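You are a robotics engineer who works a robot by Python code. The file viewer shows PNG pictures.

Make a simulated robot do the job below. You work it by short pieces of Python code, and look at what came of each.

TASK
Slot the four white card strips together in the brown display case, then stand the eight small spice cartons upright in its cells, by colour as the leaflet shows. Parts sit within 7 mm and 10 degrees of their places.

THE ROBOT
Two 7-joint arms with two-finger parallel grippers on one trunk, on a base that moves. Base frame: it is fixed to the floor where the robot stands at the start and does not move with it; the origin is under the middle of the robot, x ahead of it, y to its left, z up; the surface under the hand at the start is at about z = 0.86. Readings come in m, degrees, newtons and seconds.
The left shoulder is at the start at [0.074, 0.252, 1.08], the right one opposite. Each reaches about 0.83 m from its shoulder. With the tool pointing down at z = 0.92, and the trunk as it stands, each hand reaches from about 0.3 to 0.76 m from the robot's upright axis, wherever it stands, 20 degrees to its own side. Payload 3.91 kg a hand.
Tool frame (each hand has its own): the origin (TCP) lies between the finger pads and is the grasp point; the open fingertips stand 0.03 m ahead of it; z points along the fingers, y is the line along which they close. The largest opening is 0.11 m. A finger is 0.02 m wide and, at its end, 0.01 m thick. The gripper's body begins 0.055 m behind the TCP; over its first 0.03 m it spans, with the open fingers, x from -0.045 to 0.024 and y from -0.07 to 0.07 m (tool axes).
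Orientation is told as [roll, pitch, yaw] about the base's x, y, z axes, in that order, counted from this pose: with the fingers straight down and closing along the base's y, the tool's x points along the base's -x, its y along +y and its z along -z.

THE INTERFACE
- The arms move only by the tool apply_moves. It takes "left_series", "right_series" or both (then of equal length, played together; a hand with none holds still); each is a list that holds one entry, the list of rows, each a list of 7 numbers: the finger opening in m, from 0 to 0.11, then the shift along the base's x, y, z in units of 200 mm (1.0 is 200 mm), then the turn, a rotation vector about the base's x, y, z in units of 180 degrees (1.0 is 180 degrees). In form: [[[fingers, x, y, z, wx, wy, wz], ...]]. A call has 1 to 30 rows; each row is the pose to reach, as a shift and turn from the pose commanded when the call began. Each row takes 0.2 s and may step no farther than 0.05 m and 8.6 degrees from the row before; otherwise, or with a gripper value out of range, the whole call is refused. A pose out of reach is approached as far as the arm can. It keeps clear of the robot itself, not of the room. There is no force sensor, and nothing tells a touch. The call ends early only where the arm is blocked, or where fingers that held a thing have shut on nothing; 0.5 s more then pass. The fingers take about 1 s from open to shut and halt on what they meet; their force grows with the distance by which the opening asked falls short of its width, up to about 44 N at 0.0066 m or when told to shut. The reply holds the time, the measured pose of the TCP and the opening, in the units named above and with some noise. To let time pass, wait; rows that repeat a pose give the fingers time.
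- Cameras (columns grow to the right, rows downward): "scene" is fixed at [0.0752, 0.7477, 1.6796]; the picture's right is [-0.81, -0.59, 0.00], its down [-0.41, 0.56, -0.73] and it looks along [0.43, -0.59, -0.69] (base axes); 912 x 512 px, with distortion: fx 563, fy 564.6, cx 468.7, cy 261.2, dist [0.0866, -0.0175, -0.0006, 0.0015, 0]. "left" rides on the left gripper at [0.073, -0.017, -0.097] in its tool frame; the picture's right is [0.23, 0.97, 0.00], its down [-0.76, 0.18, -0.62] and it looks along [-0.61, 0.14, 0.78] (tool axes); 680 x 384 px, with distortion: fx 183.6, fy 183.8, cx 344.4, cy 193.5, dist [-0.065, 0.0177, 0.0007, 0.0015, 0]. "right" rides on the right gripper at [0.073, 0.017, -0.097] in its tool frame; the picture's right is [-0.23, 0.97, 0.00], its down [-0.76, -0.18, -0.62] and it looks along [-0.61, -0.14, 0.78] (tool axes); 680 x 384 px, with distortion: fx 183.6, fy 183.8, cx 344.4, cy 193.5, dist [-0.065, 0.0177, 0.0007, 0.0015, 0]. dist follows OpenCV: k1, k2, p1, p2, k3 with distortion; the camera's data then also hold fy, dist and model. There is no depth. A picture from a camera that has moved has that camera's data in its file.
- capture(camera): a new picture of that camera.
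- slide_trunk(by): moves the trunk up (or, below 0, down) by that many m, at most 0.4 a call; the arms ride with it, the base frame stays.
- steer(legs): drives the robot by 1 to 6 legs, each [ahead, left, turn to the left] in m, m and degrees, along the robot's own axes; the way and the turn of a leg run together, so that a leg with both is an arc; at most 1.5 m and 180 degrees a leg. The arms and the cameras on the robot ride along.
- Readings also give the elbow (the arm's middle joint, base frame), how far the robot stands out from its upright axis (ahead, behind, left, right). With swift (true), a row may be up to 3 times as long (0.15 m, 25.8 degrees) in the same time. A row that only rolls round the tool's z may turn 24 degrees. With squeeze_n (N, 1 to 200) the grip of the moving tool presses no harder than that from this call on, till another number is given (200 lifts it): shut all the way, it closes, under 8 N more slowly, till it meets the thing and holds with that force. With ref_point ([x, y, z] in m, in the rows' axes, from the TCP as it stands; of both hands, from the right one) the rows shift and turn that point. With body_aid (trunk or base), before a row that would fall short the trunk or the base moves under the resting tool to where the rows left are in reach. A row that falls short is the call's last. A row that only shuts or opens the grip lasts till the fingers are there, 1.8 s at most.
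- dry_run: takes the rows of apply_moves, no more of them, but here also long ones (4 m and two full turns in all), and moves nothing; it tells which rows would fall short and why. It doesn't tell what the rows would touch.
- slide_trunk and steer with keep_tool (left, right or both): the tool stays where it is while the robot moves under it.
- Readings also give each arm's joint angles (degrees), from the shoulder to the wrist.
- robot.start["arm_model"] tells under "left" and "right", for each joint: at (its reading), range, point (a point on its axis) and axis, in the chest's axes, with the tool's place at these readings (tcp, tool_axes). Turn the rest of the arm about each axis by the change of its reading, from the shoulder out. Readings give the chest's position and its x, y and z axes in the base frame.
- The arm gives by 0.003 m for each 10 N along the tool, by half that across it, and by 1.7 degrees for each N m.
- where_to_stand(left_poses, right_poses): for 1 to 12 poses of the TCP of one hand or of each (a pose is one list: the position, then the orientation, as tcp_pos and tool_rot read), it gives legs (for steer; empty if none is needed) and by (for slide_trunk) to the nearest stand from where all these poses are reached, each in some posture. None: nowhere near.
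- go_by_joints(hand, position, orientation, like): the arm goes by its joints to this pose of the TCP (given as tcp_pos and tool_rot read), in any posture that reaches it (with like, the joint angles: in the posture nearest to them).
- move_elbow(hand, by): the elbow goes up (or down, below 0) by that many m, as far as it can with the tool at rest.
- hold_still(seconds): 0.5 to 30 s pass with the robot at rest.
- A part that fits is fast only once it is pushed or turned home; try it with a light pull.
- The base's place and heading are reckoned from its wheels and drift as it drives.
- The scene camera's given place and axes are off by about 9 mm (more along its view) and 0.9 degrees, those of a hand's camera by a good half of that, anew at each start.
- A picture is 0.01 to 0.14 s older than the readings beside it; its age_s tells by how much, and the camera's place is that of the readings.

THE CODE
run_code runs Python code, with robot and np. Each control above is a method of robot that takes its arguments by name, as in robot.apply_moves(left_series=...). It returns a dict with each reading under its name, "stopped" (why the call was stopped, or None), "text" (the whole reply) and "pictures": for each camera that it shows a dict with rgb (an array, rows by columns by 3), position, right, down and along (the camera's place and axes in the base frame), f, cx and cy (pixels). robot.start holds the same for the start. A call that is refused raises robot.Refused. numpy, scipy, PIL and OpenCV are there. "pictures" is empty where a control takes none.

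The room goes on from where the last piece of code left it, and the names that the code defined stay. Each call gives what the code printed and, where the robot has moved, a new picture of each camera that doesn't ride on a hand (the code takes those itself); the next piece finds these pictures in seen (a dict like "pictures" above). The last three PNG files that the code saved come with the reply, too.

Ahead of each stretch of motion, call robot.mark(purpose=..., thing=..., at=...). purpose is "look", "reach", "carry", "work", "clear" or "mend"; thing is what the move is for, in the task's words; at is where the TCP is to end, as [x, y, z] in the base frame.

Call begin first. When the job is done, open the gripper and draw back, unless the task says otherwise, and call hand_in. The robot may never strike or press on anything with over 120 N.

Request:
begin()

```text
The code runs in /workdir/runs/start0.
time_s: 0.0
left_tcp_pos: [0.4633, 0.199, 1.1239]
left_tool_rot: [0.0, -0.1, 0.0]
left_width: 0.1098
left_joint angles: [139.2, 39.4, -72.4, 100.1, -69.3, 115.2, -112.3]
left_elbow: [0.3324, 0.4422, 1.1716]
right_tcp_pos: [0.3338, -0.15, 1.1862]
right_tool_rot: [0.1, 0.1, 0.0]
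right_width: 0.1103
right_joint angles: [149.5, 35.0, -65.0, 112.3, 131.1, -115.2, 92.4]
right_elbow: [0.3212, -0.4206, 1.229]
trunk travel left (down, up): [-0.344, 0.171]
robot x, y, heading: [-0.0008, -0.0052, 0.1]
stands out: [0.512, 0.308, 0.515, 0.494]
chest position: [0.0574, -0.0003, 1.0896]
chest axes: [[0.8559, 0.0, -0.5171], [0.0, 1.0, 0.0], [0.5171, 0.0, 0.8559]]
at 0 s; pictures: scene
```

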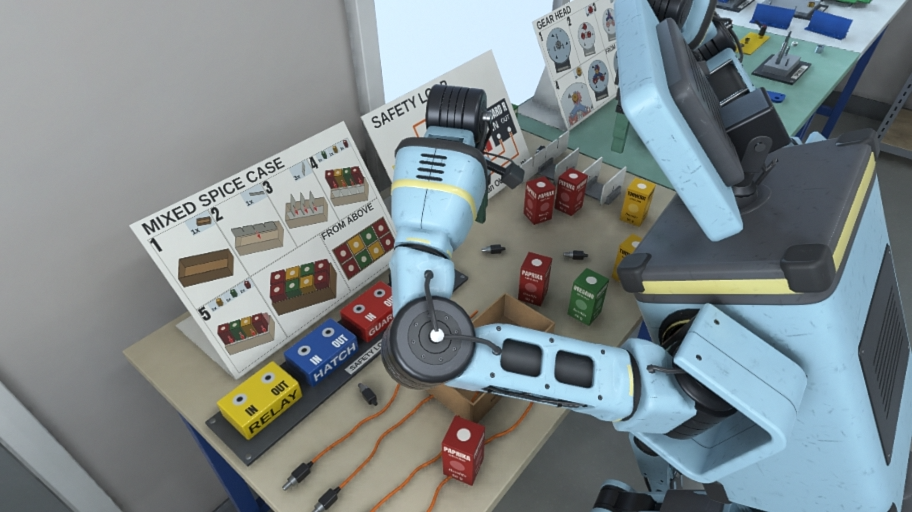

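```python
from PIL import Image
import cv2
print(robot.start.keys())
print(robot.start['text'])
print(robot.start['arm_model'])
P={}
for c in ['scene','left','right']:
    r=robot.capture(camera=c)
    p=r['pictures'][c]; P[c]=p
    print(c,{k:v for k,v in p.items() if k!='rgb'})
    im=Image.fromarray(p['rgb']); im=im.resize((im.width*2,im.height*2),Image.LANCZOS); im.save(c+'.png')
```

```text
dict_keys(['stopped', 'text', 'time_s', 'left_tcp_pos', 'left_tool_rot', 'left_width', 'left_joint angles', 'left_elbow', 'right_tcp_pos', 'right_tool_rot', 'right_width', 'right_joint angles', 'right_elbow', 'trunk travel left (down, up)', 'robot x, y, heading', 'stands out', 'chest position', 'chest axes', 'pictures', 'arm_model'])
time_s: 0.0
left_tcp_pos: [0.4633, 0.199, 1.1239]
left_tool_rot: [0.0, -0.1, 0.0]
left_width: 0.1098
left_joint angles: [139.2, 39.4, -72.4, 100.1, -69.3, 115.2, -112.3]
left_elbow: [0.3324, 0.4422, 1.1716]
right_tcp_pos: [0.3338, -0.15, 1.1862]
right_tool_rot: [0.1, 0.1, 0.0]
right_width: 0.1103
right_joint angles: [149.5, 35.0, -65.0, 112.3, 131.1, -115.2, 92.4]
right_elbow: [0.3212, -0.4206, 1.229]
trunk travel left (down, up): [-0.344, 0.171]
robot x, y, heading: [-0.0008, -0.0052, 0.1]
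stands out: [0.512, 0.308, 0.515, 0.494]
chest position: [0.0574, -0.0003, 1.0896]
chest axes: [[0.8559, 0.0, -0.5171], [0.0, 1.0, 0.0], [0.5171, 0.0, 0.8559]]
{'left': {'at': [139.24, 39.36, -72.42, 100.09, -69.32, 115.16, -112.28], 'range': [[-66.0, 170.0], [-23.0, 147.0], [-147.0, 147.0], [2.0, 144.0], [-164.0, 164.0], [-115.0, 115.0], [-172.0, 172.0]], 'point': [[0.02, 0.182, 0.0], [0.02, 0.252, 0.0], [0.0704, 0.3153, 0.0585], [0.193, 0.4409, 0.2145], [0.2161, 0.3735, 0.2886], [0.2318, 0.1987, 0.4019], [0.2603, 0.1987, 0.3548]], 'axis': [[0.0, -1.0, 0.0], [-0.7574, 0.0, 0.6529], [-0.5048, -0.6342, -0.5856], [0.8471, -0.2335, -0.4774], [-0.075, 0.8368, -0.5423], [0.7914, 0.3809, 0.4781], [-0.5172, 0.0002, 0.8559]], 'slides': [False, False, False, False, False, False, False], 'tcp': [0.3301, 0.1987, 0.2393], 'tool_axes': [[-0.8559, -0.0019, -0.5172], [-0.0015, 1.0, -0.0012], [0.5172, -0.0002, -0.8559]]}, 'right': {'at': [149.48, 34.95, -64.95, 112.29, 131.08, -115.16, 92.37], 'range': [[-66.0, 170.0], [-23.0, 147.0], [-147.0, 147.0], [2.0, 144.0], [-164.0, 164.0], [-115.0, 115.0], [-172.0, 172.0]], 'point': [[0.02, -0.182, 0.0], [0.02, -0.252, 0.0], [0.0616, -0.3092, 0.0705], [0.1555, -0.4204, 0.2548], [0.1412, -0.3389, 0.3159], [0.0887, -0.15, 0.3879], [0.1171, -0.15, 0.3408]], 'axis': [[0.0, -1.0, 0.0], [0.8614, 0.0, -0.5079], [0.4163, -0.5729, 0.7061], [-0.9036, -0.347, 0.2512], [-0.2514, 0.9044, 0.3448], [0.8552, 0.0408, 0.5167], [0.5171, 0.0, -0.8559]], 'slides': [False, False, False, False, False, False, False], 'tcp': [0.1869, -0.15, 0.2253], 'tool_axes': [[-0.8559, 0.0006, -0.5171], [0.0005, 1.0, 0.0003], [0.5171, 0.0, -0.8559]]}}
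scene {'position': array([0.0752, 0.7477, 1.6796]), 'right': array([-0.8081, -0.5891,  0.    ]), 'down': array([-0.4053,  0.556 , -0.7257]), 'along': array([ 0.4275, -0.5864, -0.688 ]), 'f': 563.0, 'cx': 468.7, 'cy': 261.2, 'fy': 564.6, 'dist': array([ 0.0866, -0.0175, -0.0006,  0.0015,  0.    ]), 'model': 'radial', 'age_s': 0.041}
left {'position': array([0.3901, 0.1819, 1.2229]), 'right': array([-0.2303,  0.9731,  0.001 ]), 'down': array([0.7614, 0.1795, 0.623 ]), 'along': array([ 0.606 ,  0.1442, -0.7823]), 'f': 183.6, 'cx': 344.4, 'cy': 193.5, 'fy': 183.8, 'dist': array([-0.065 ,  0.0177,  0.0007,  0.0015,  0.    ]), 'model': 'radial', 'age_s': 0.04}
right {'position': array([ 0.2601, -0.1336,  1.2834]), 'right': array([ 2.267e-01,  9.740e-01, -3.000e-04]), 'down': array([ 0.7613, -0.177 ,  0.6238]), 'along': array([ 0.6075, -0.1417, -0.7816]), 'f': 183.6, 'cx': 344.4, 'cy': 193.5, 'fy': 183.8, 'dist': array([-0.065 ,  0.0177,  0.0007,  0.0015,  0.    ]), 'model': 'radial', 'age_s': 0.04}
at 0 s; pictures: scene.png, left.png, right.png
```

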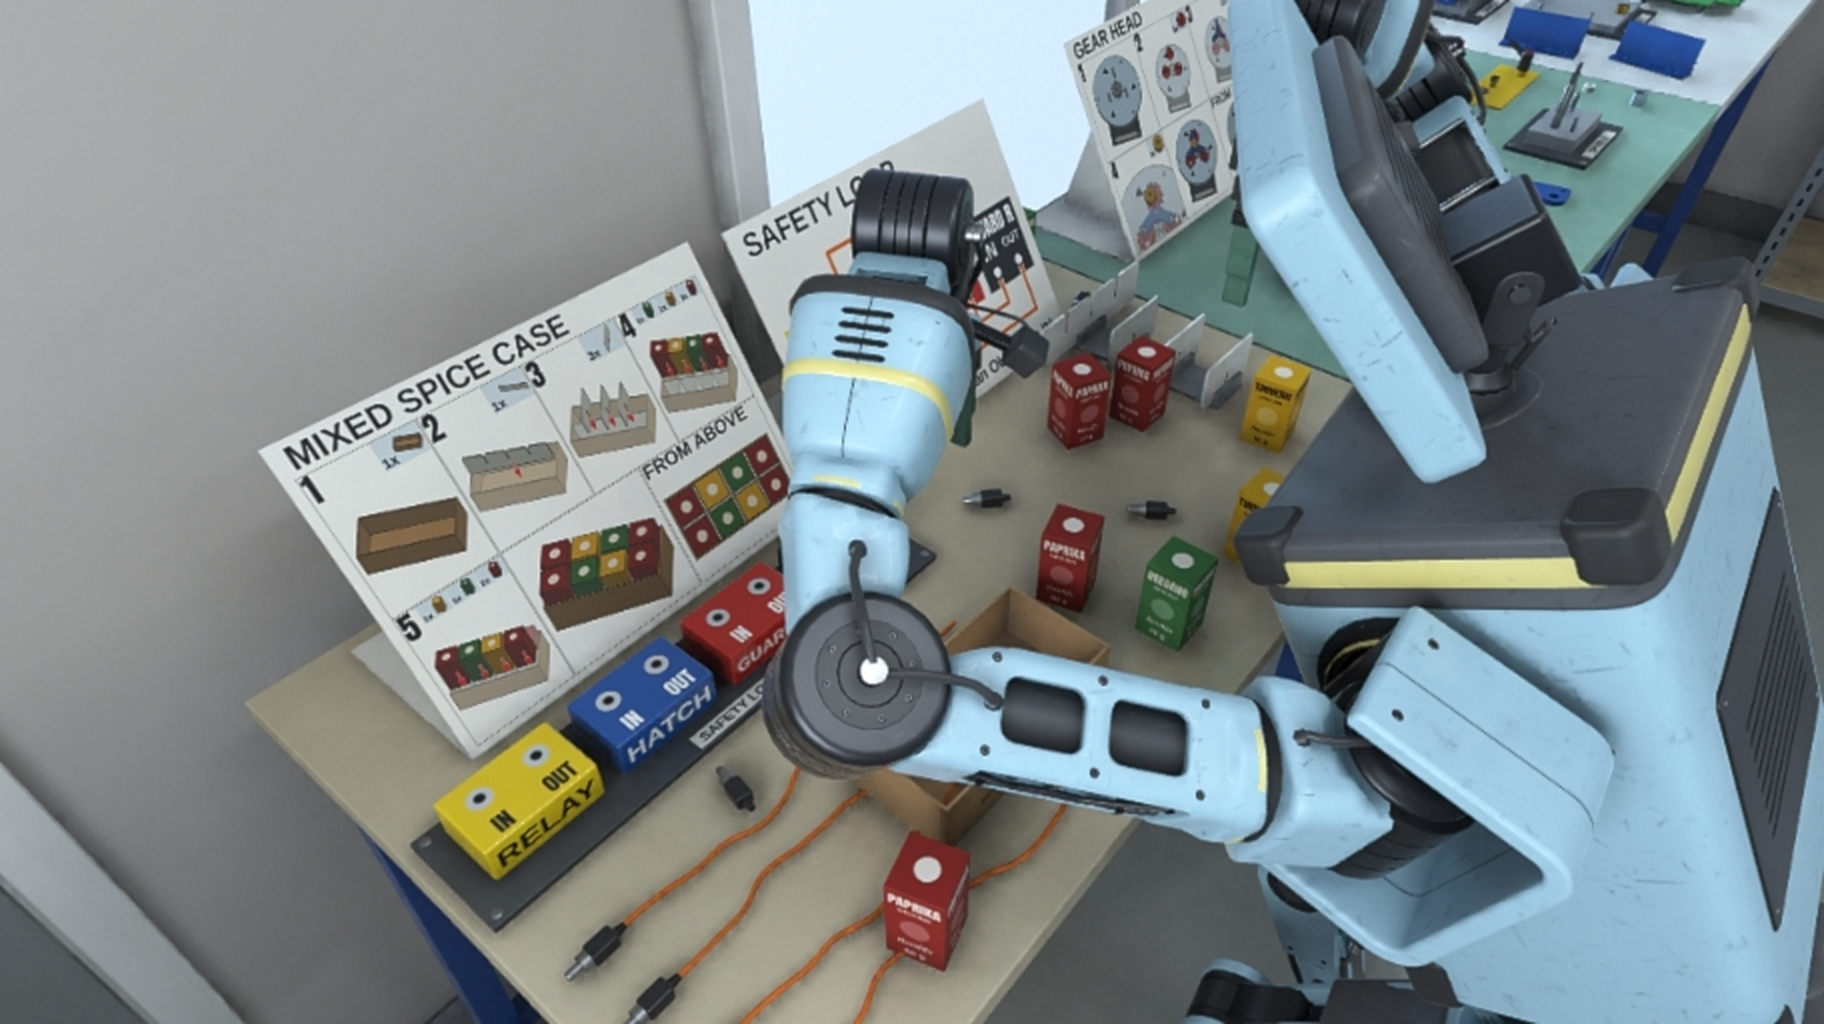

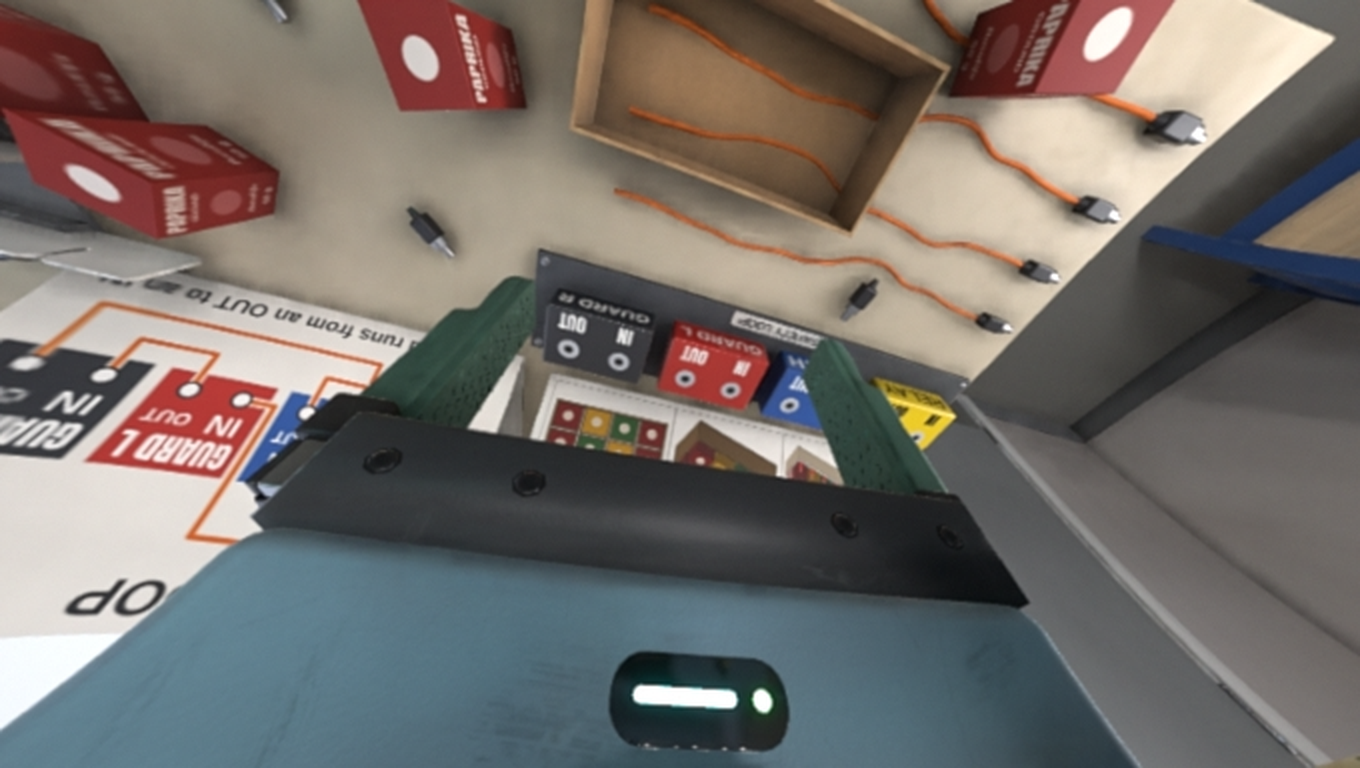

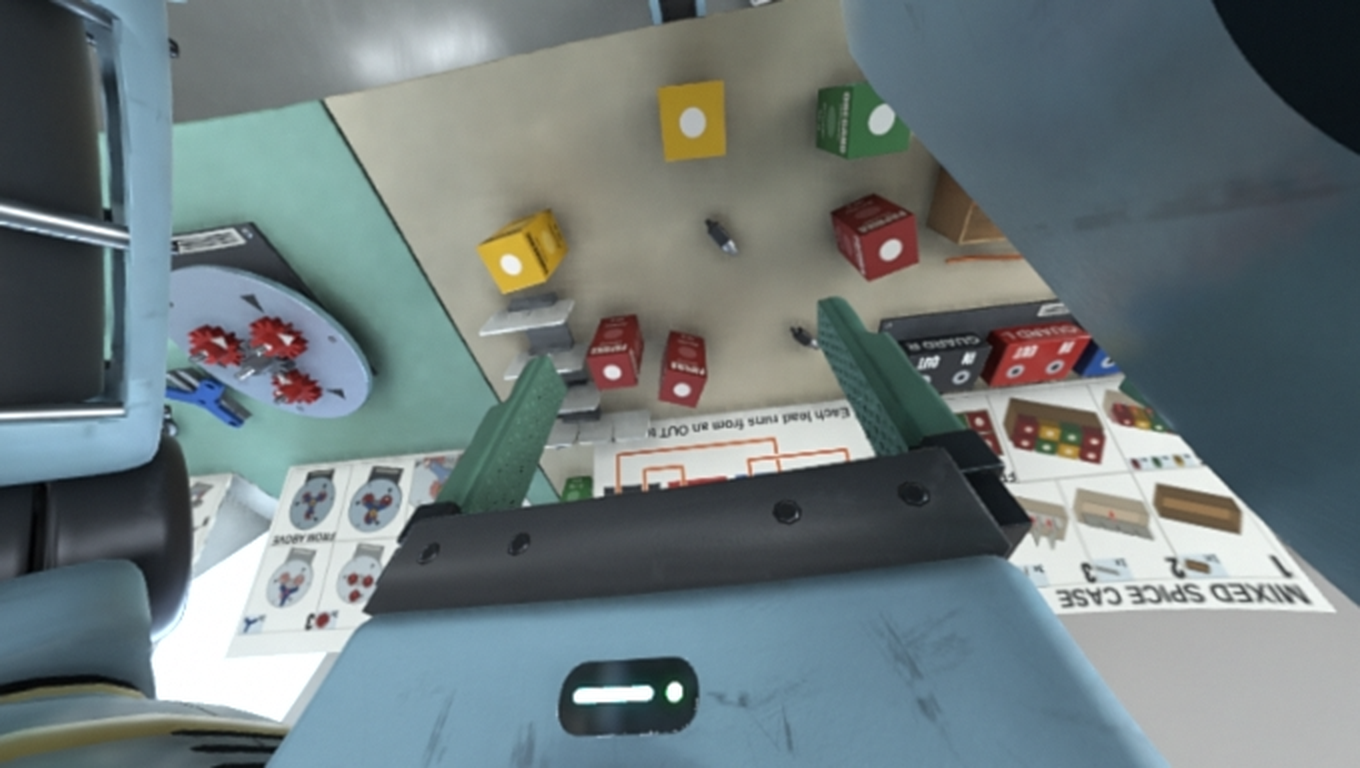

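```python
def crop(p,box,s,name,rot=False):
    im=Image.fromarray(p['rgb'] if isinstance(p,dict) else p).crop(box)
    im=im.resize((int(im.width*s),int(im.height*s)),Image.BICUBIC)
    if rot: im=im.rotate(180)
    im.save(name)
def avg(c,n=6):
    ps=[robot.capture(camera=c)['pictures'][c] for i in range(n)]
    p=dict(ps[-1]); p['rgb']=np.clip(np.mean([q['rgb'].astype(float) for q in ps],0)+.5,0,255).astype(np.uint8)
    for k in ['position','right','down','along']: p[k]=np.mean([q[k] for q in ps],0)
    return p
S0=avg('scene');L0=avg('left');R0=avg('right')
crop(S0,(120,110,420,390),5,'a.png')
crop(S0,(490,110,690,340),6,'b.png')
crop(R0,(220,90,380,260),8,'c.png')
```

```text
at 0 s; pictures: a.png, b.png, c.png
```

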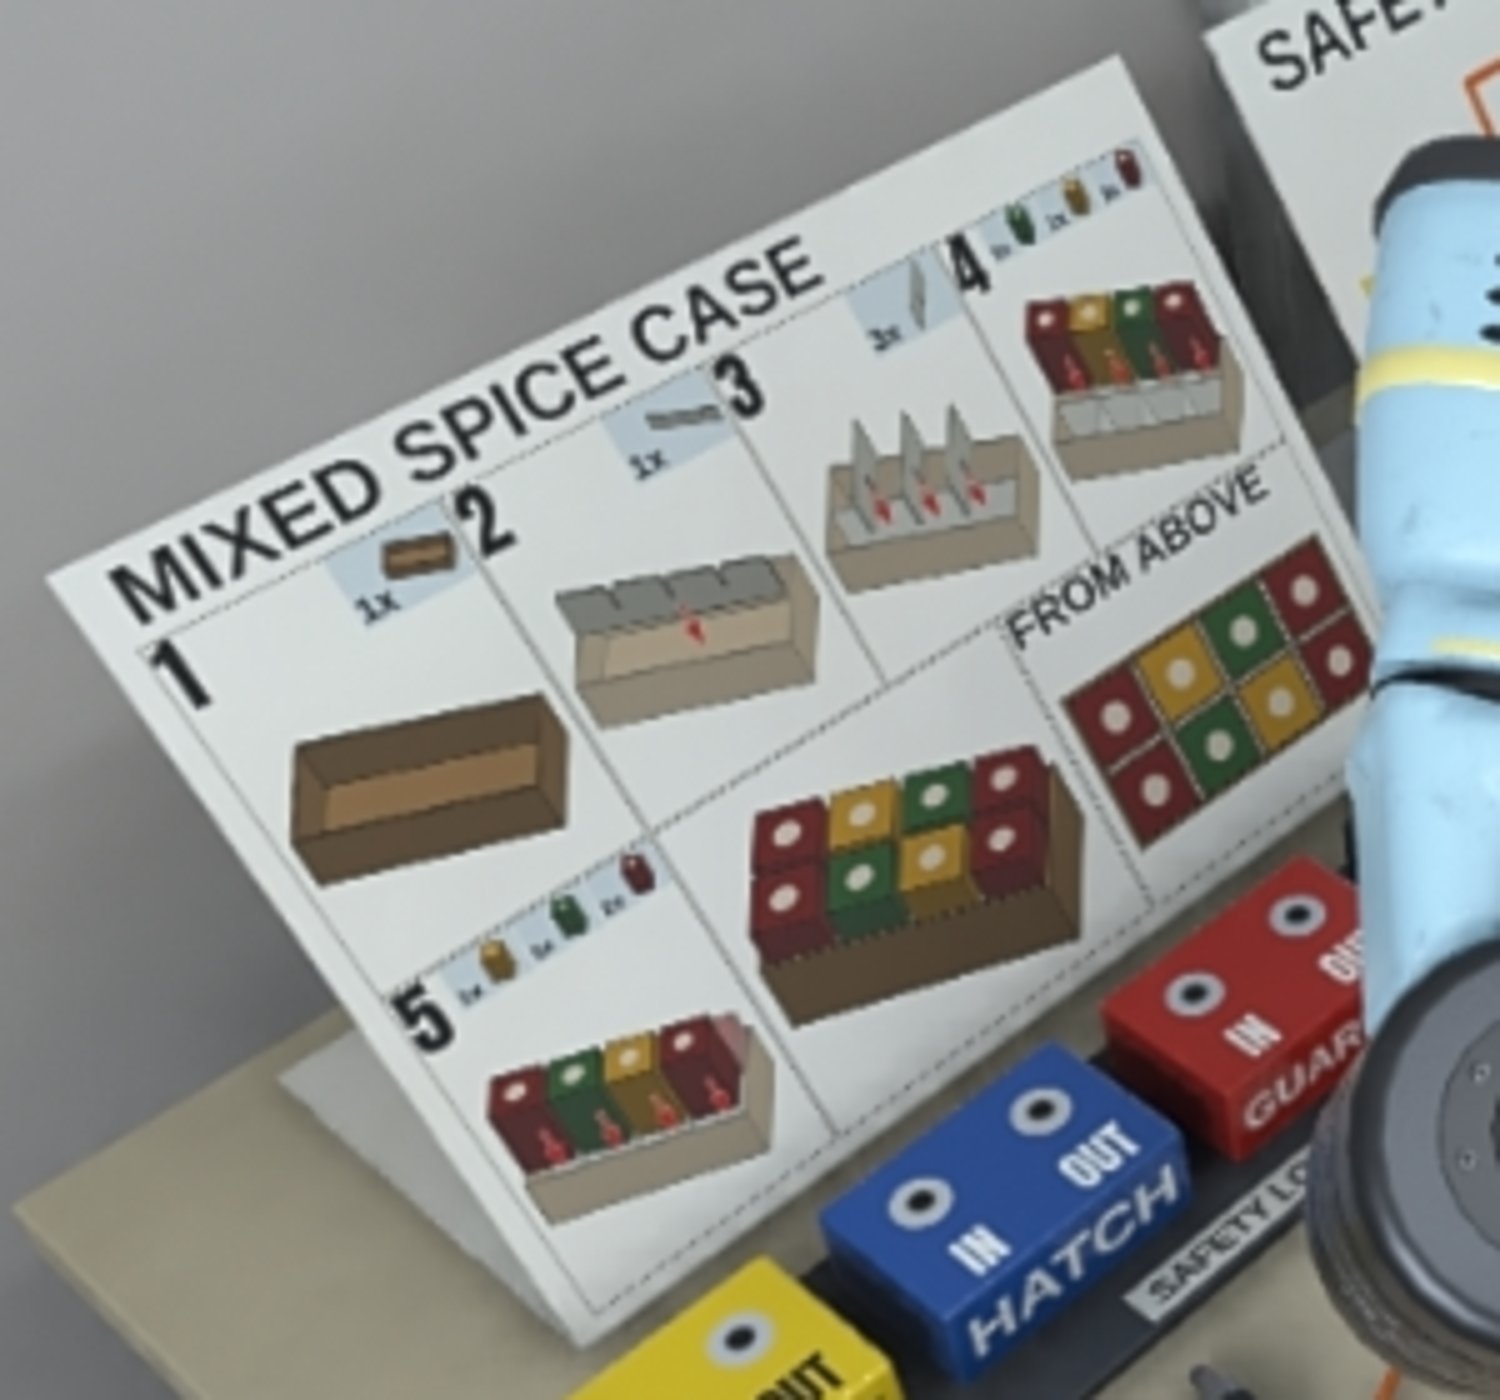

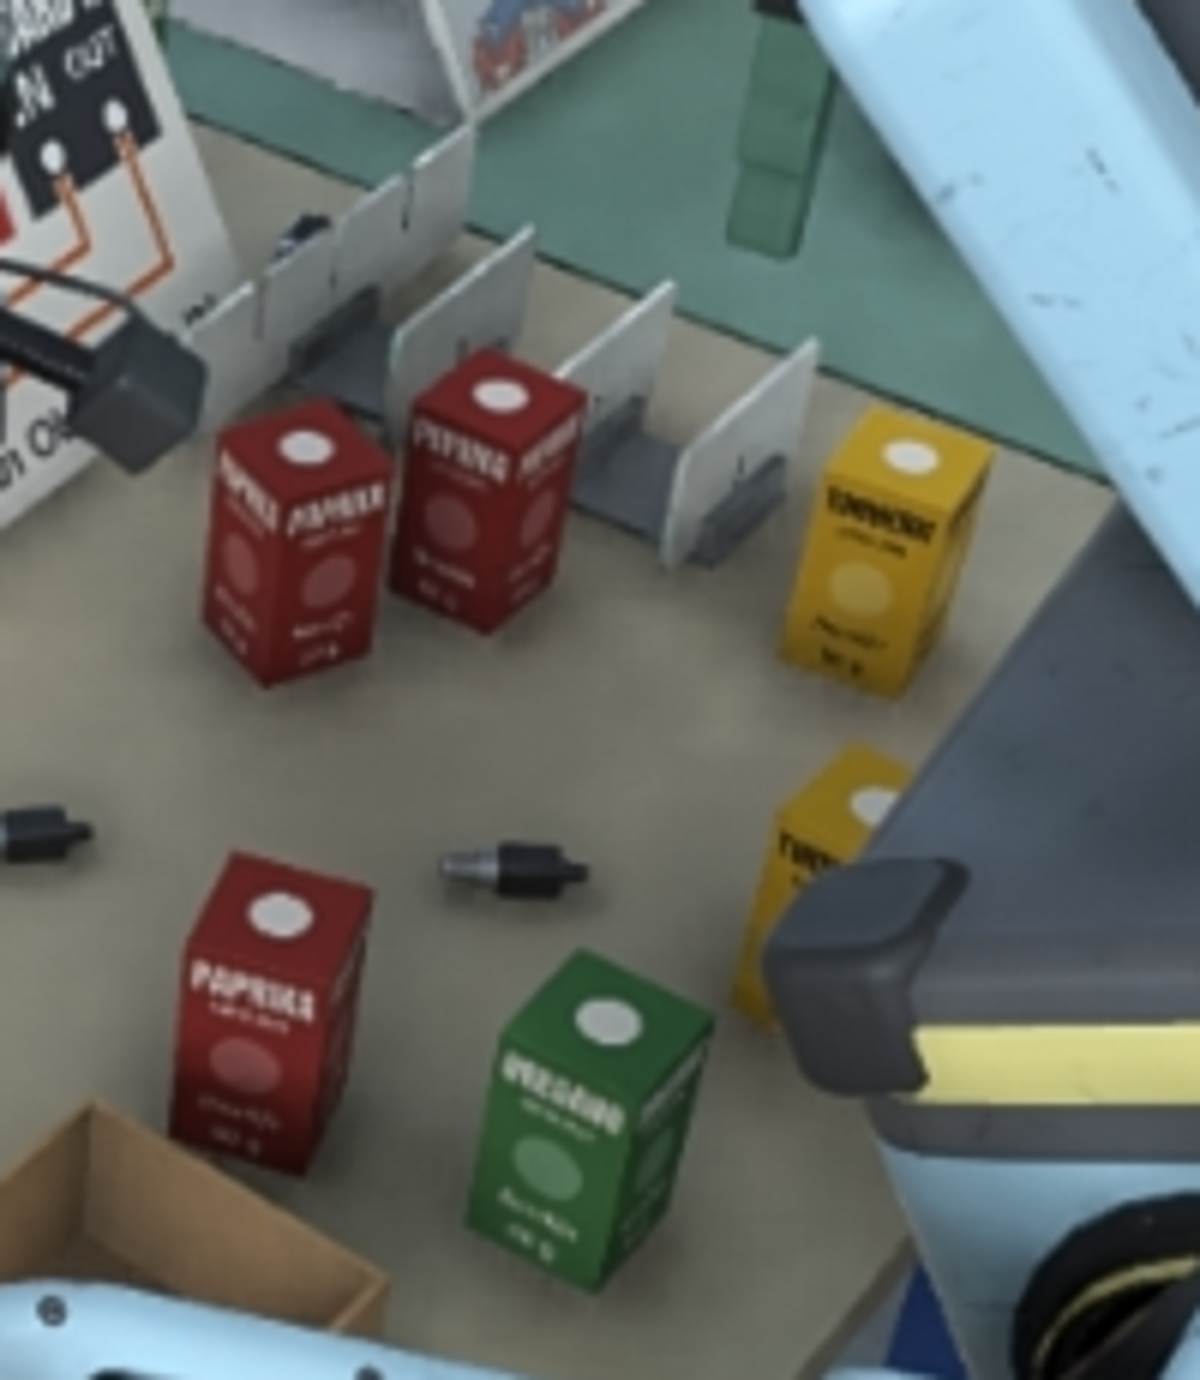

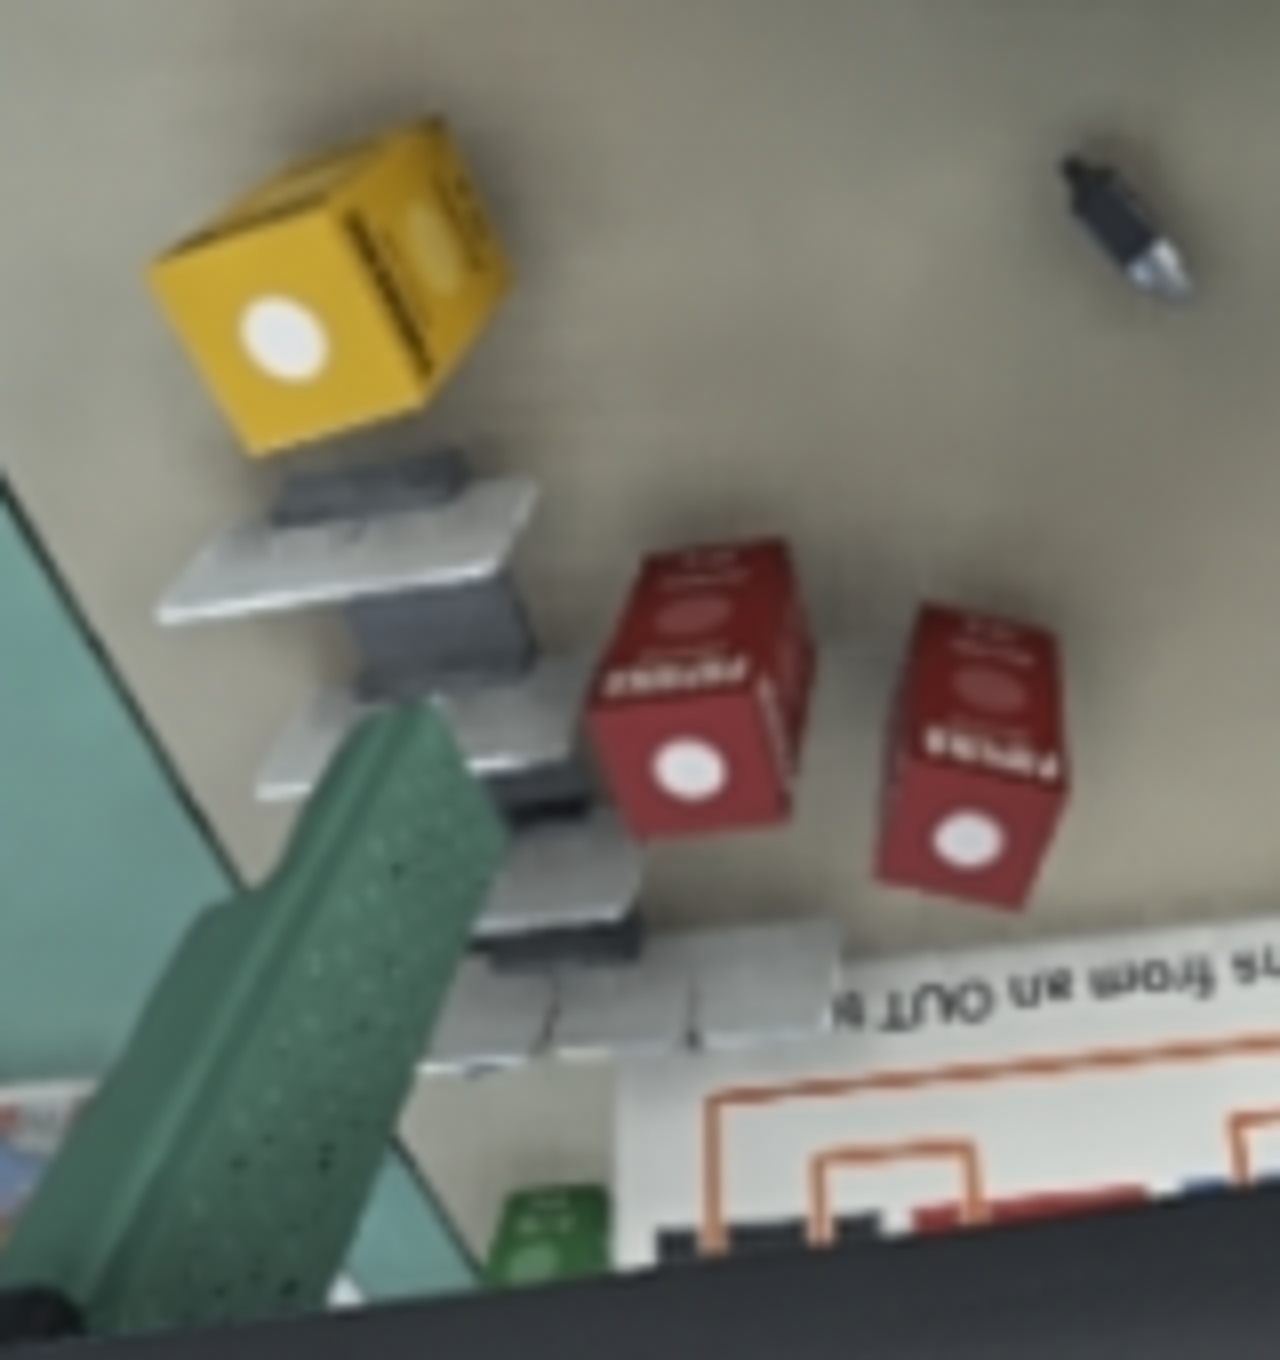

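```python
from scipy.spatial.transform import Rotation as Rot
from scipy.optimize import least_squares
np.set_printoptions(precision=4,suppress=True,linewidth=160)
def Kof(p): return np.array([[p['f'],0,p['cx']],[0,p['fy'],p['cy']],[0,0,1.]])
def Rof(p):
    R=np.array([p['right'],p['down'],p['along']]).T
    u,s,vt=np.linalg.svd(R); return u@vt
def proj(p,X):
    X=np.atleast_2d(np.array(X,float)); Xc=(X-p['position'])@Rof(p)
    x=Xc[:,0]/Xc[:,2]; y=Xc[:,1]/Xc[:,2]; k1,k2,p1,p2,k3=p['dist']; r2=x*x+y*y
    d=1+k1*r2+k2*r2*r2+k3*r2**3
    xd=x*d+2*p1*x*y+p2*(r2+2*x*x); yd=y*d+p1*(r2+2*y*y)+2*p2*x*y
    return np.c_[xd*p['f']+p['cx'],yd*p['fy']+p['cy']]
def ray(p,uv):
    q=cv2.undistortPointsIter(np.array(uv,float).reshape(-1,1,2),Kof(p),np.array(p['dist']),None,None,(3,100,1e-10)).reshape(-1,2)
    d=np.c_[q,np.ones(len(q))]@Rof(p).T
    return d/np.linalg.norm(d,axis=1)[:,None]
def onz(p,uv,z):
    d=ray(p,uv); t=(z-p['position'][2])/d[:,2]; return p['position']+d*t[:,None]
def tri(obs):
    A=np.zeros((3,3));b=np.zeros(3)
    for p,uv in obs:
        d=ray(p,uv)[0];M=np.eye(3)-np.outer(d,d);A+=M;b+=M@p['position']
    X=np.linalg.solve(A,b)
    return X,[np.round(proj(p,X)[0]-uv,1) for p,uv in obs]
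def c2(box,s,uv): return (np.array(uv,float)+0.5)/s-0.5+np.array(box[:2])
sb=lambda u,v:c2((490,110),6,(u,v)); rc=lambda u,v:c2((220,90),8,(u,v)); h=lambda u,v:c2((0,0),2,(u,v))
print('Y1',tri([(S0,sb(912,457)),(R0,rc(285,338))]))
print('R1',tri([(S0,sb(500,395)),(R0,rc(689,769))]))
print('R2',tri([(S0,sb(306,447)),(R0,rc(968,839)),(L0,h(92,183))]))
print('R3',tri([(S0,sb(280,914)),(R0,h(890,249)),(L0,h(420,58))]))
print('G1',tri([(S0,sb(608,1021)),(R0,h(881,120))]))
print('Y2',tri([(S0,sb(880,805)),(R0,h(692,122))]))
print('R4',tri([(S0,h(926,869)),(L0,h(1108,34))]))
print('strip1 top',tri([(S0,sb(815,341)),(R0,rc(160,612))]), tri([(S0,sb(685,452)),(R0,rc(497,565))]))
print('case corner',tri([(S0,sb(92,1101)),(L0,h(571,127)),(R0,h(958,243))]))
print('table corner',tri([(S0,h(246,707)),(L0,h(960,395))]))
print('G2 base',onz(R0,[rc(505,1190),rc(605,1187)],0.86))
print('R1 base',tri([(S0,sb(487,633)),(R0,rc(785,538))]))
print('Y1 base',tri([(S0,sb(895,697)),(R0,rc(440,118))]))
```

```text
Y1 (array([ 0.3645, -0.3443,  0.9091]), [array([7.3, 2.6]), array([4.8, 7.3])])
R1 (array([ 0.5247, -0.2998,  0.8957]), [array([2.6, 3.2]), array([0.5, 3.7])])
R2 (array([ 0.5411, -0.2049,  0.9323]), [array([10.2, -1.4]), array([1.6, 2.1]), array([27. , 12.8])])
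R3 (array([0.4146, 0.0291, 0.9375]), [array([10.6,  0.1]), array([1.4, 2.6]), array([11.1, 15.2])])
G1 (array([0.3148, 0.016 , 0.9304]), [array([6.1, 3. ]), array([1.2, 8.3])])
Y2 (array([ 0.2869, -0.1309,  0.9294]), [array([8. , 2.2]), array([ 4.1, 10.1])])
R4 (array([0.3151, 0.4102, 0.9459]), [array([9.5, 1.8]), array([-5.5, 16.5])])
strip1 top (array([ 0.454 , -0.4726,  0.8523]), [array([5.6, 3.5]), array([2.7, 5.6])]) (array([ 0.4543, -0.3395,  0.8732]), [array([4.9, 3.6]), array([1.9, 5.5])])
case corner (array([0.4337, 0.1106, 0.9066]), [array([9.3, 0.9]), array([ 5.5, 11.1]), array([0.1, 1.5])])
table corner (array([0.6685, 0.6032, 0.9612]), [array([73.9, 46.7]), array([ 5.9, 47.3])])
G2 base [[ 0.7444 -0.4822  0.86  ]
 [ 0.7523 -0.4352  0.86  ]]
R1 base (array([ 0.494 , -0.2638,  0.8122]), [array([4.3, 3.6]), array([1.2, 4.6])])
Y1 base (array([ 0.3361, -0.3101,  0.8294]), [array([8. , 2.1]), array([4.8, 7.3])])
at 0 s; pictures: none, as the robot has not moved
```

```python
def gridcrop(p,box,s,name,pts=None,lines=None,step=10,gamma=1.0):
    a=p['rgb'] if isinstance(p,dict) else p
    im=np.array(Image.fromarray(a).crop(box).resize(((box[2]-box[0])*s,(box[3]-box[1])*s),Image.BICUBIC))
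    if gamma!=1: im=(255*(im/255.)**gamma).astype(np.uint8)
    im=np.ascontiguousarray(im)
    T=lambda uv:((np.array(uv,float)-box[:2]+.5)*s-.5)
    for u in range((box[0]//step+1)*step,box[2],step):
        x=int(T((u,0))[0]); cv2.line(im,(x,0),(x,8),(255,255,0),1); cv2.putText(im,str(u),(x-12,20),0,0.4,(255,255,0),1)
    for v in range((box[1]//step+1)*step,box[3],step):
        y=int(T((0,v))[1]); cv2.line(im,(0,y),(8,y),(255,255,0),1); cv2.putText(im,str(v),(10,y+4),0,0.4,(255,255,0),1)
    if pts is not None:
        for q in pts:
            x,y=T(q)
            if abs(x)<1e4 and abs(y)<1e4: cv2.drawMarker(im,(int(round(x)),int(round(y))),(0,255,255),cv2.MARKER_CROSS,7,1)
    if lines is not None:
        for l in lines:
            cv2.polylines(im,[np.round(np.clip(T(l),-1e5,1e5)*16).astype(np.int32)],False,(255,0,255),1,cv2.LINE_AA,4)
    if name: Image.fromarray(im).save(name)
    return im
gridcrop(L0,(180,0,400,230),7,'a.png')
gridcrop(L0,(390,0,680,260),5,'b.png')
gridcrop(R0,(310,20,600,250),6,'c.png')
```

```text
at 0 s; pictures: a.png, b.png, c.png
```

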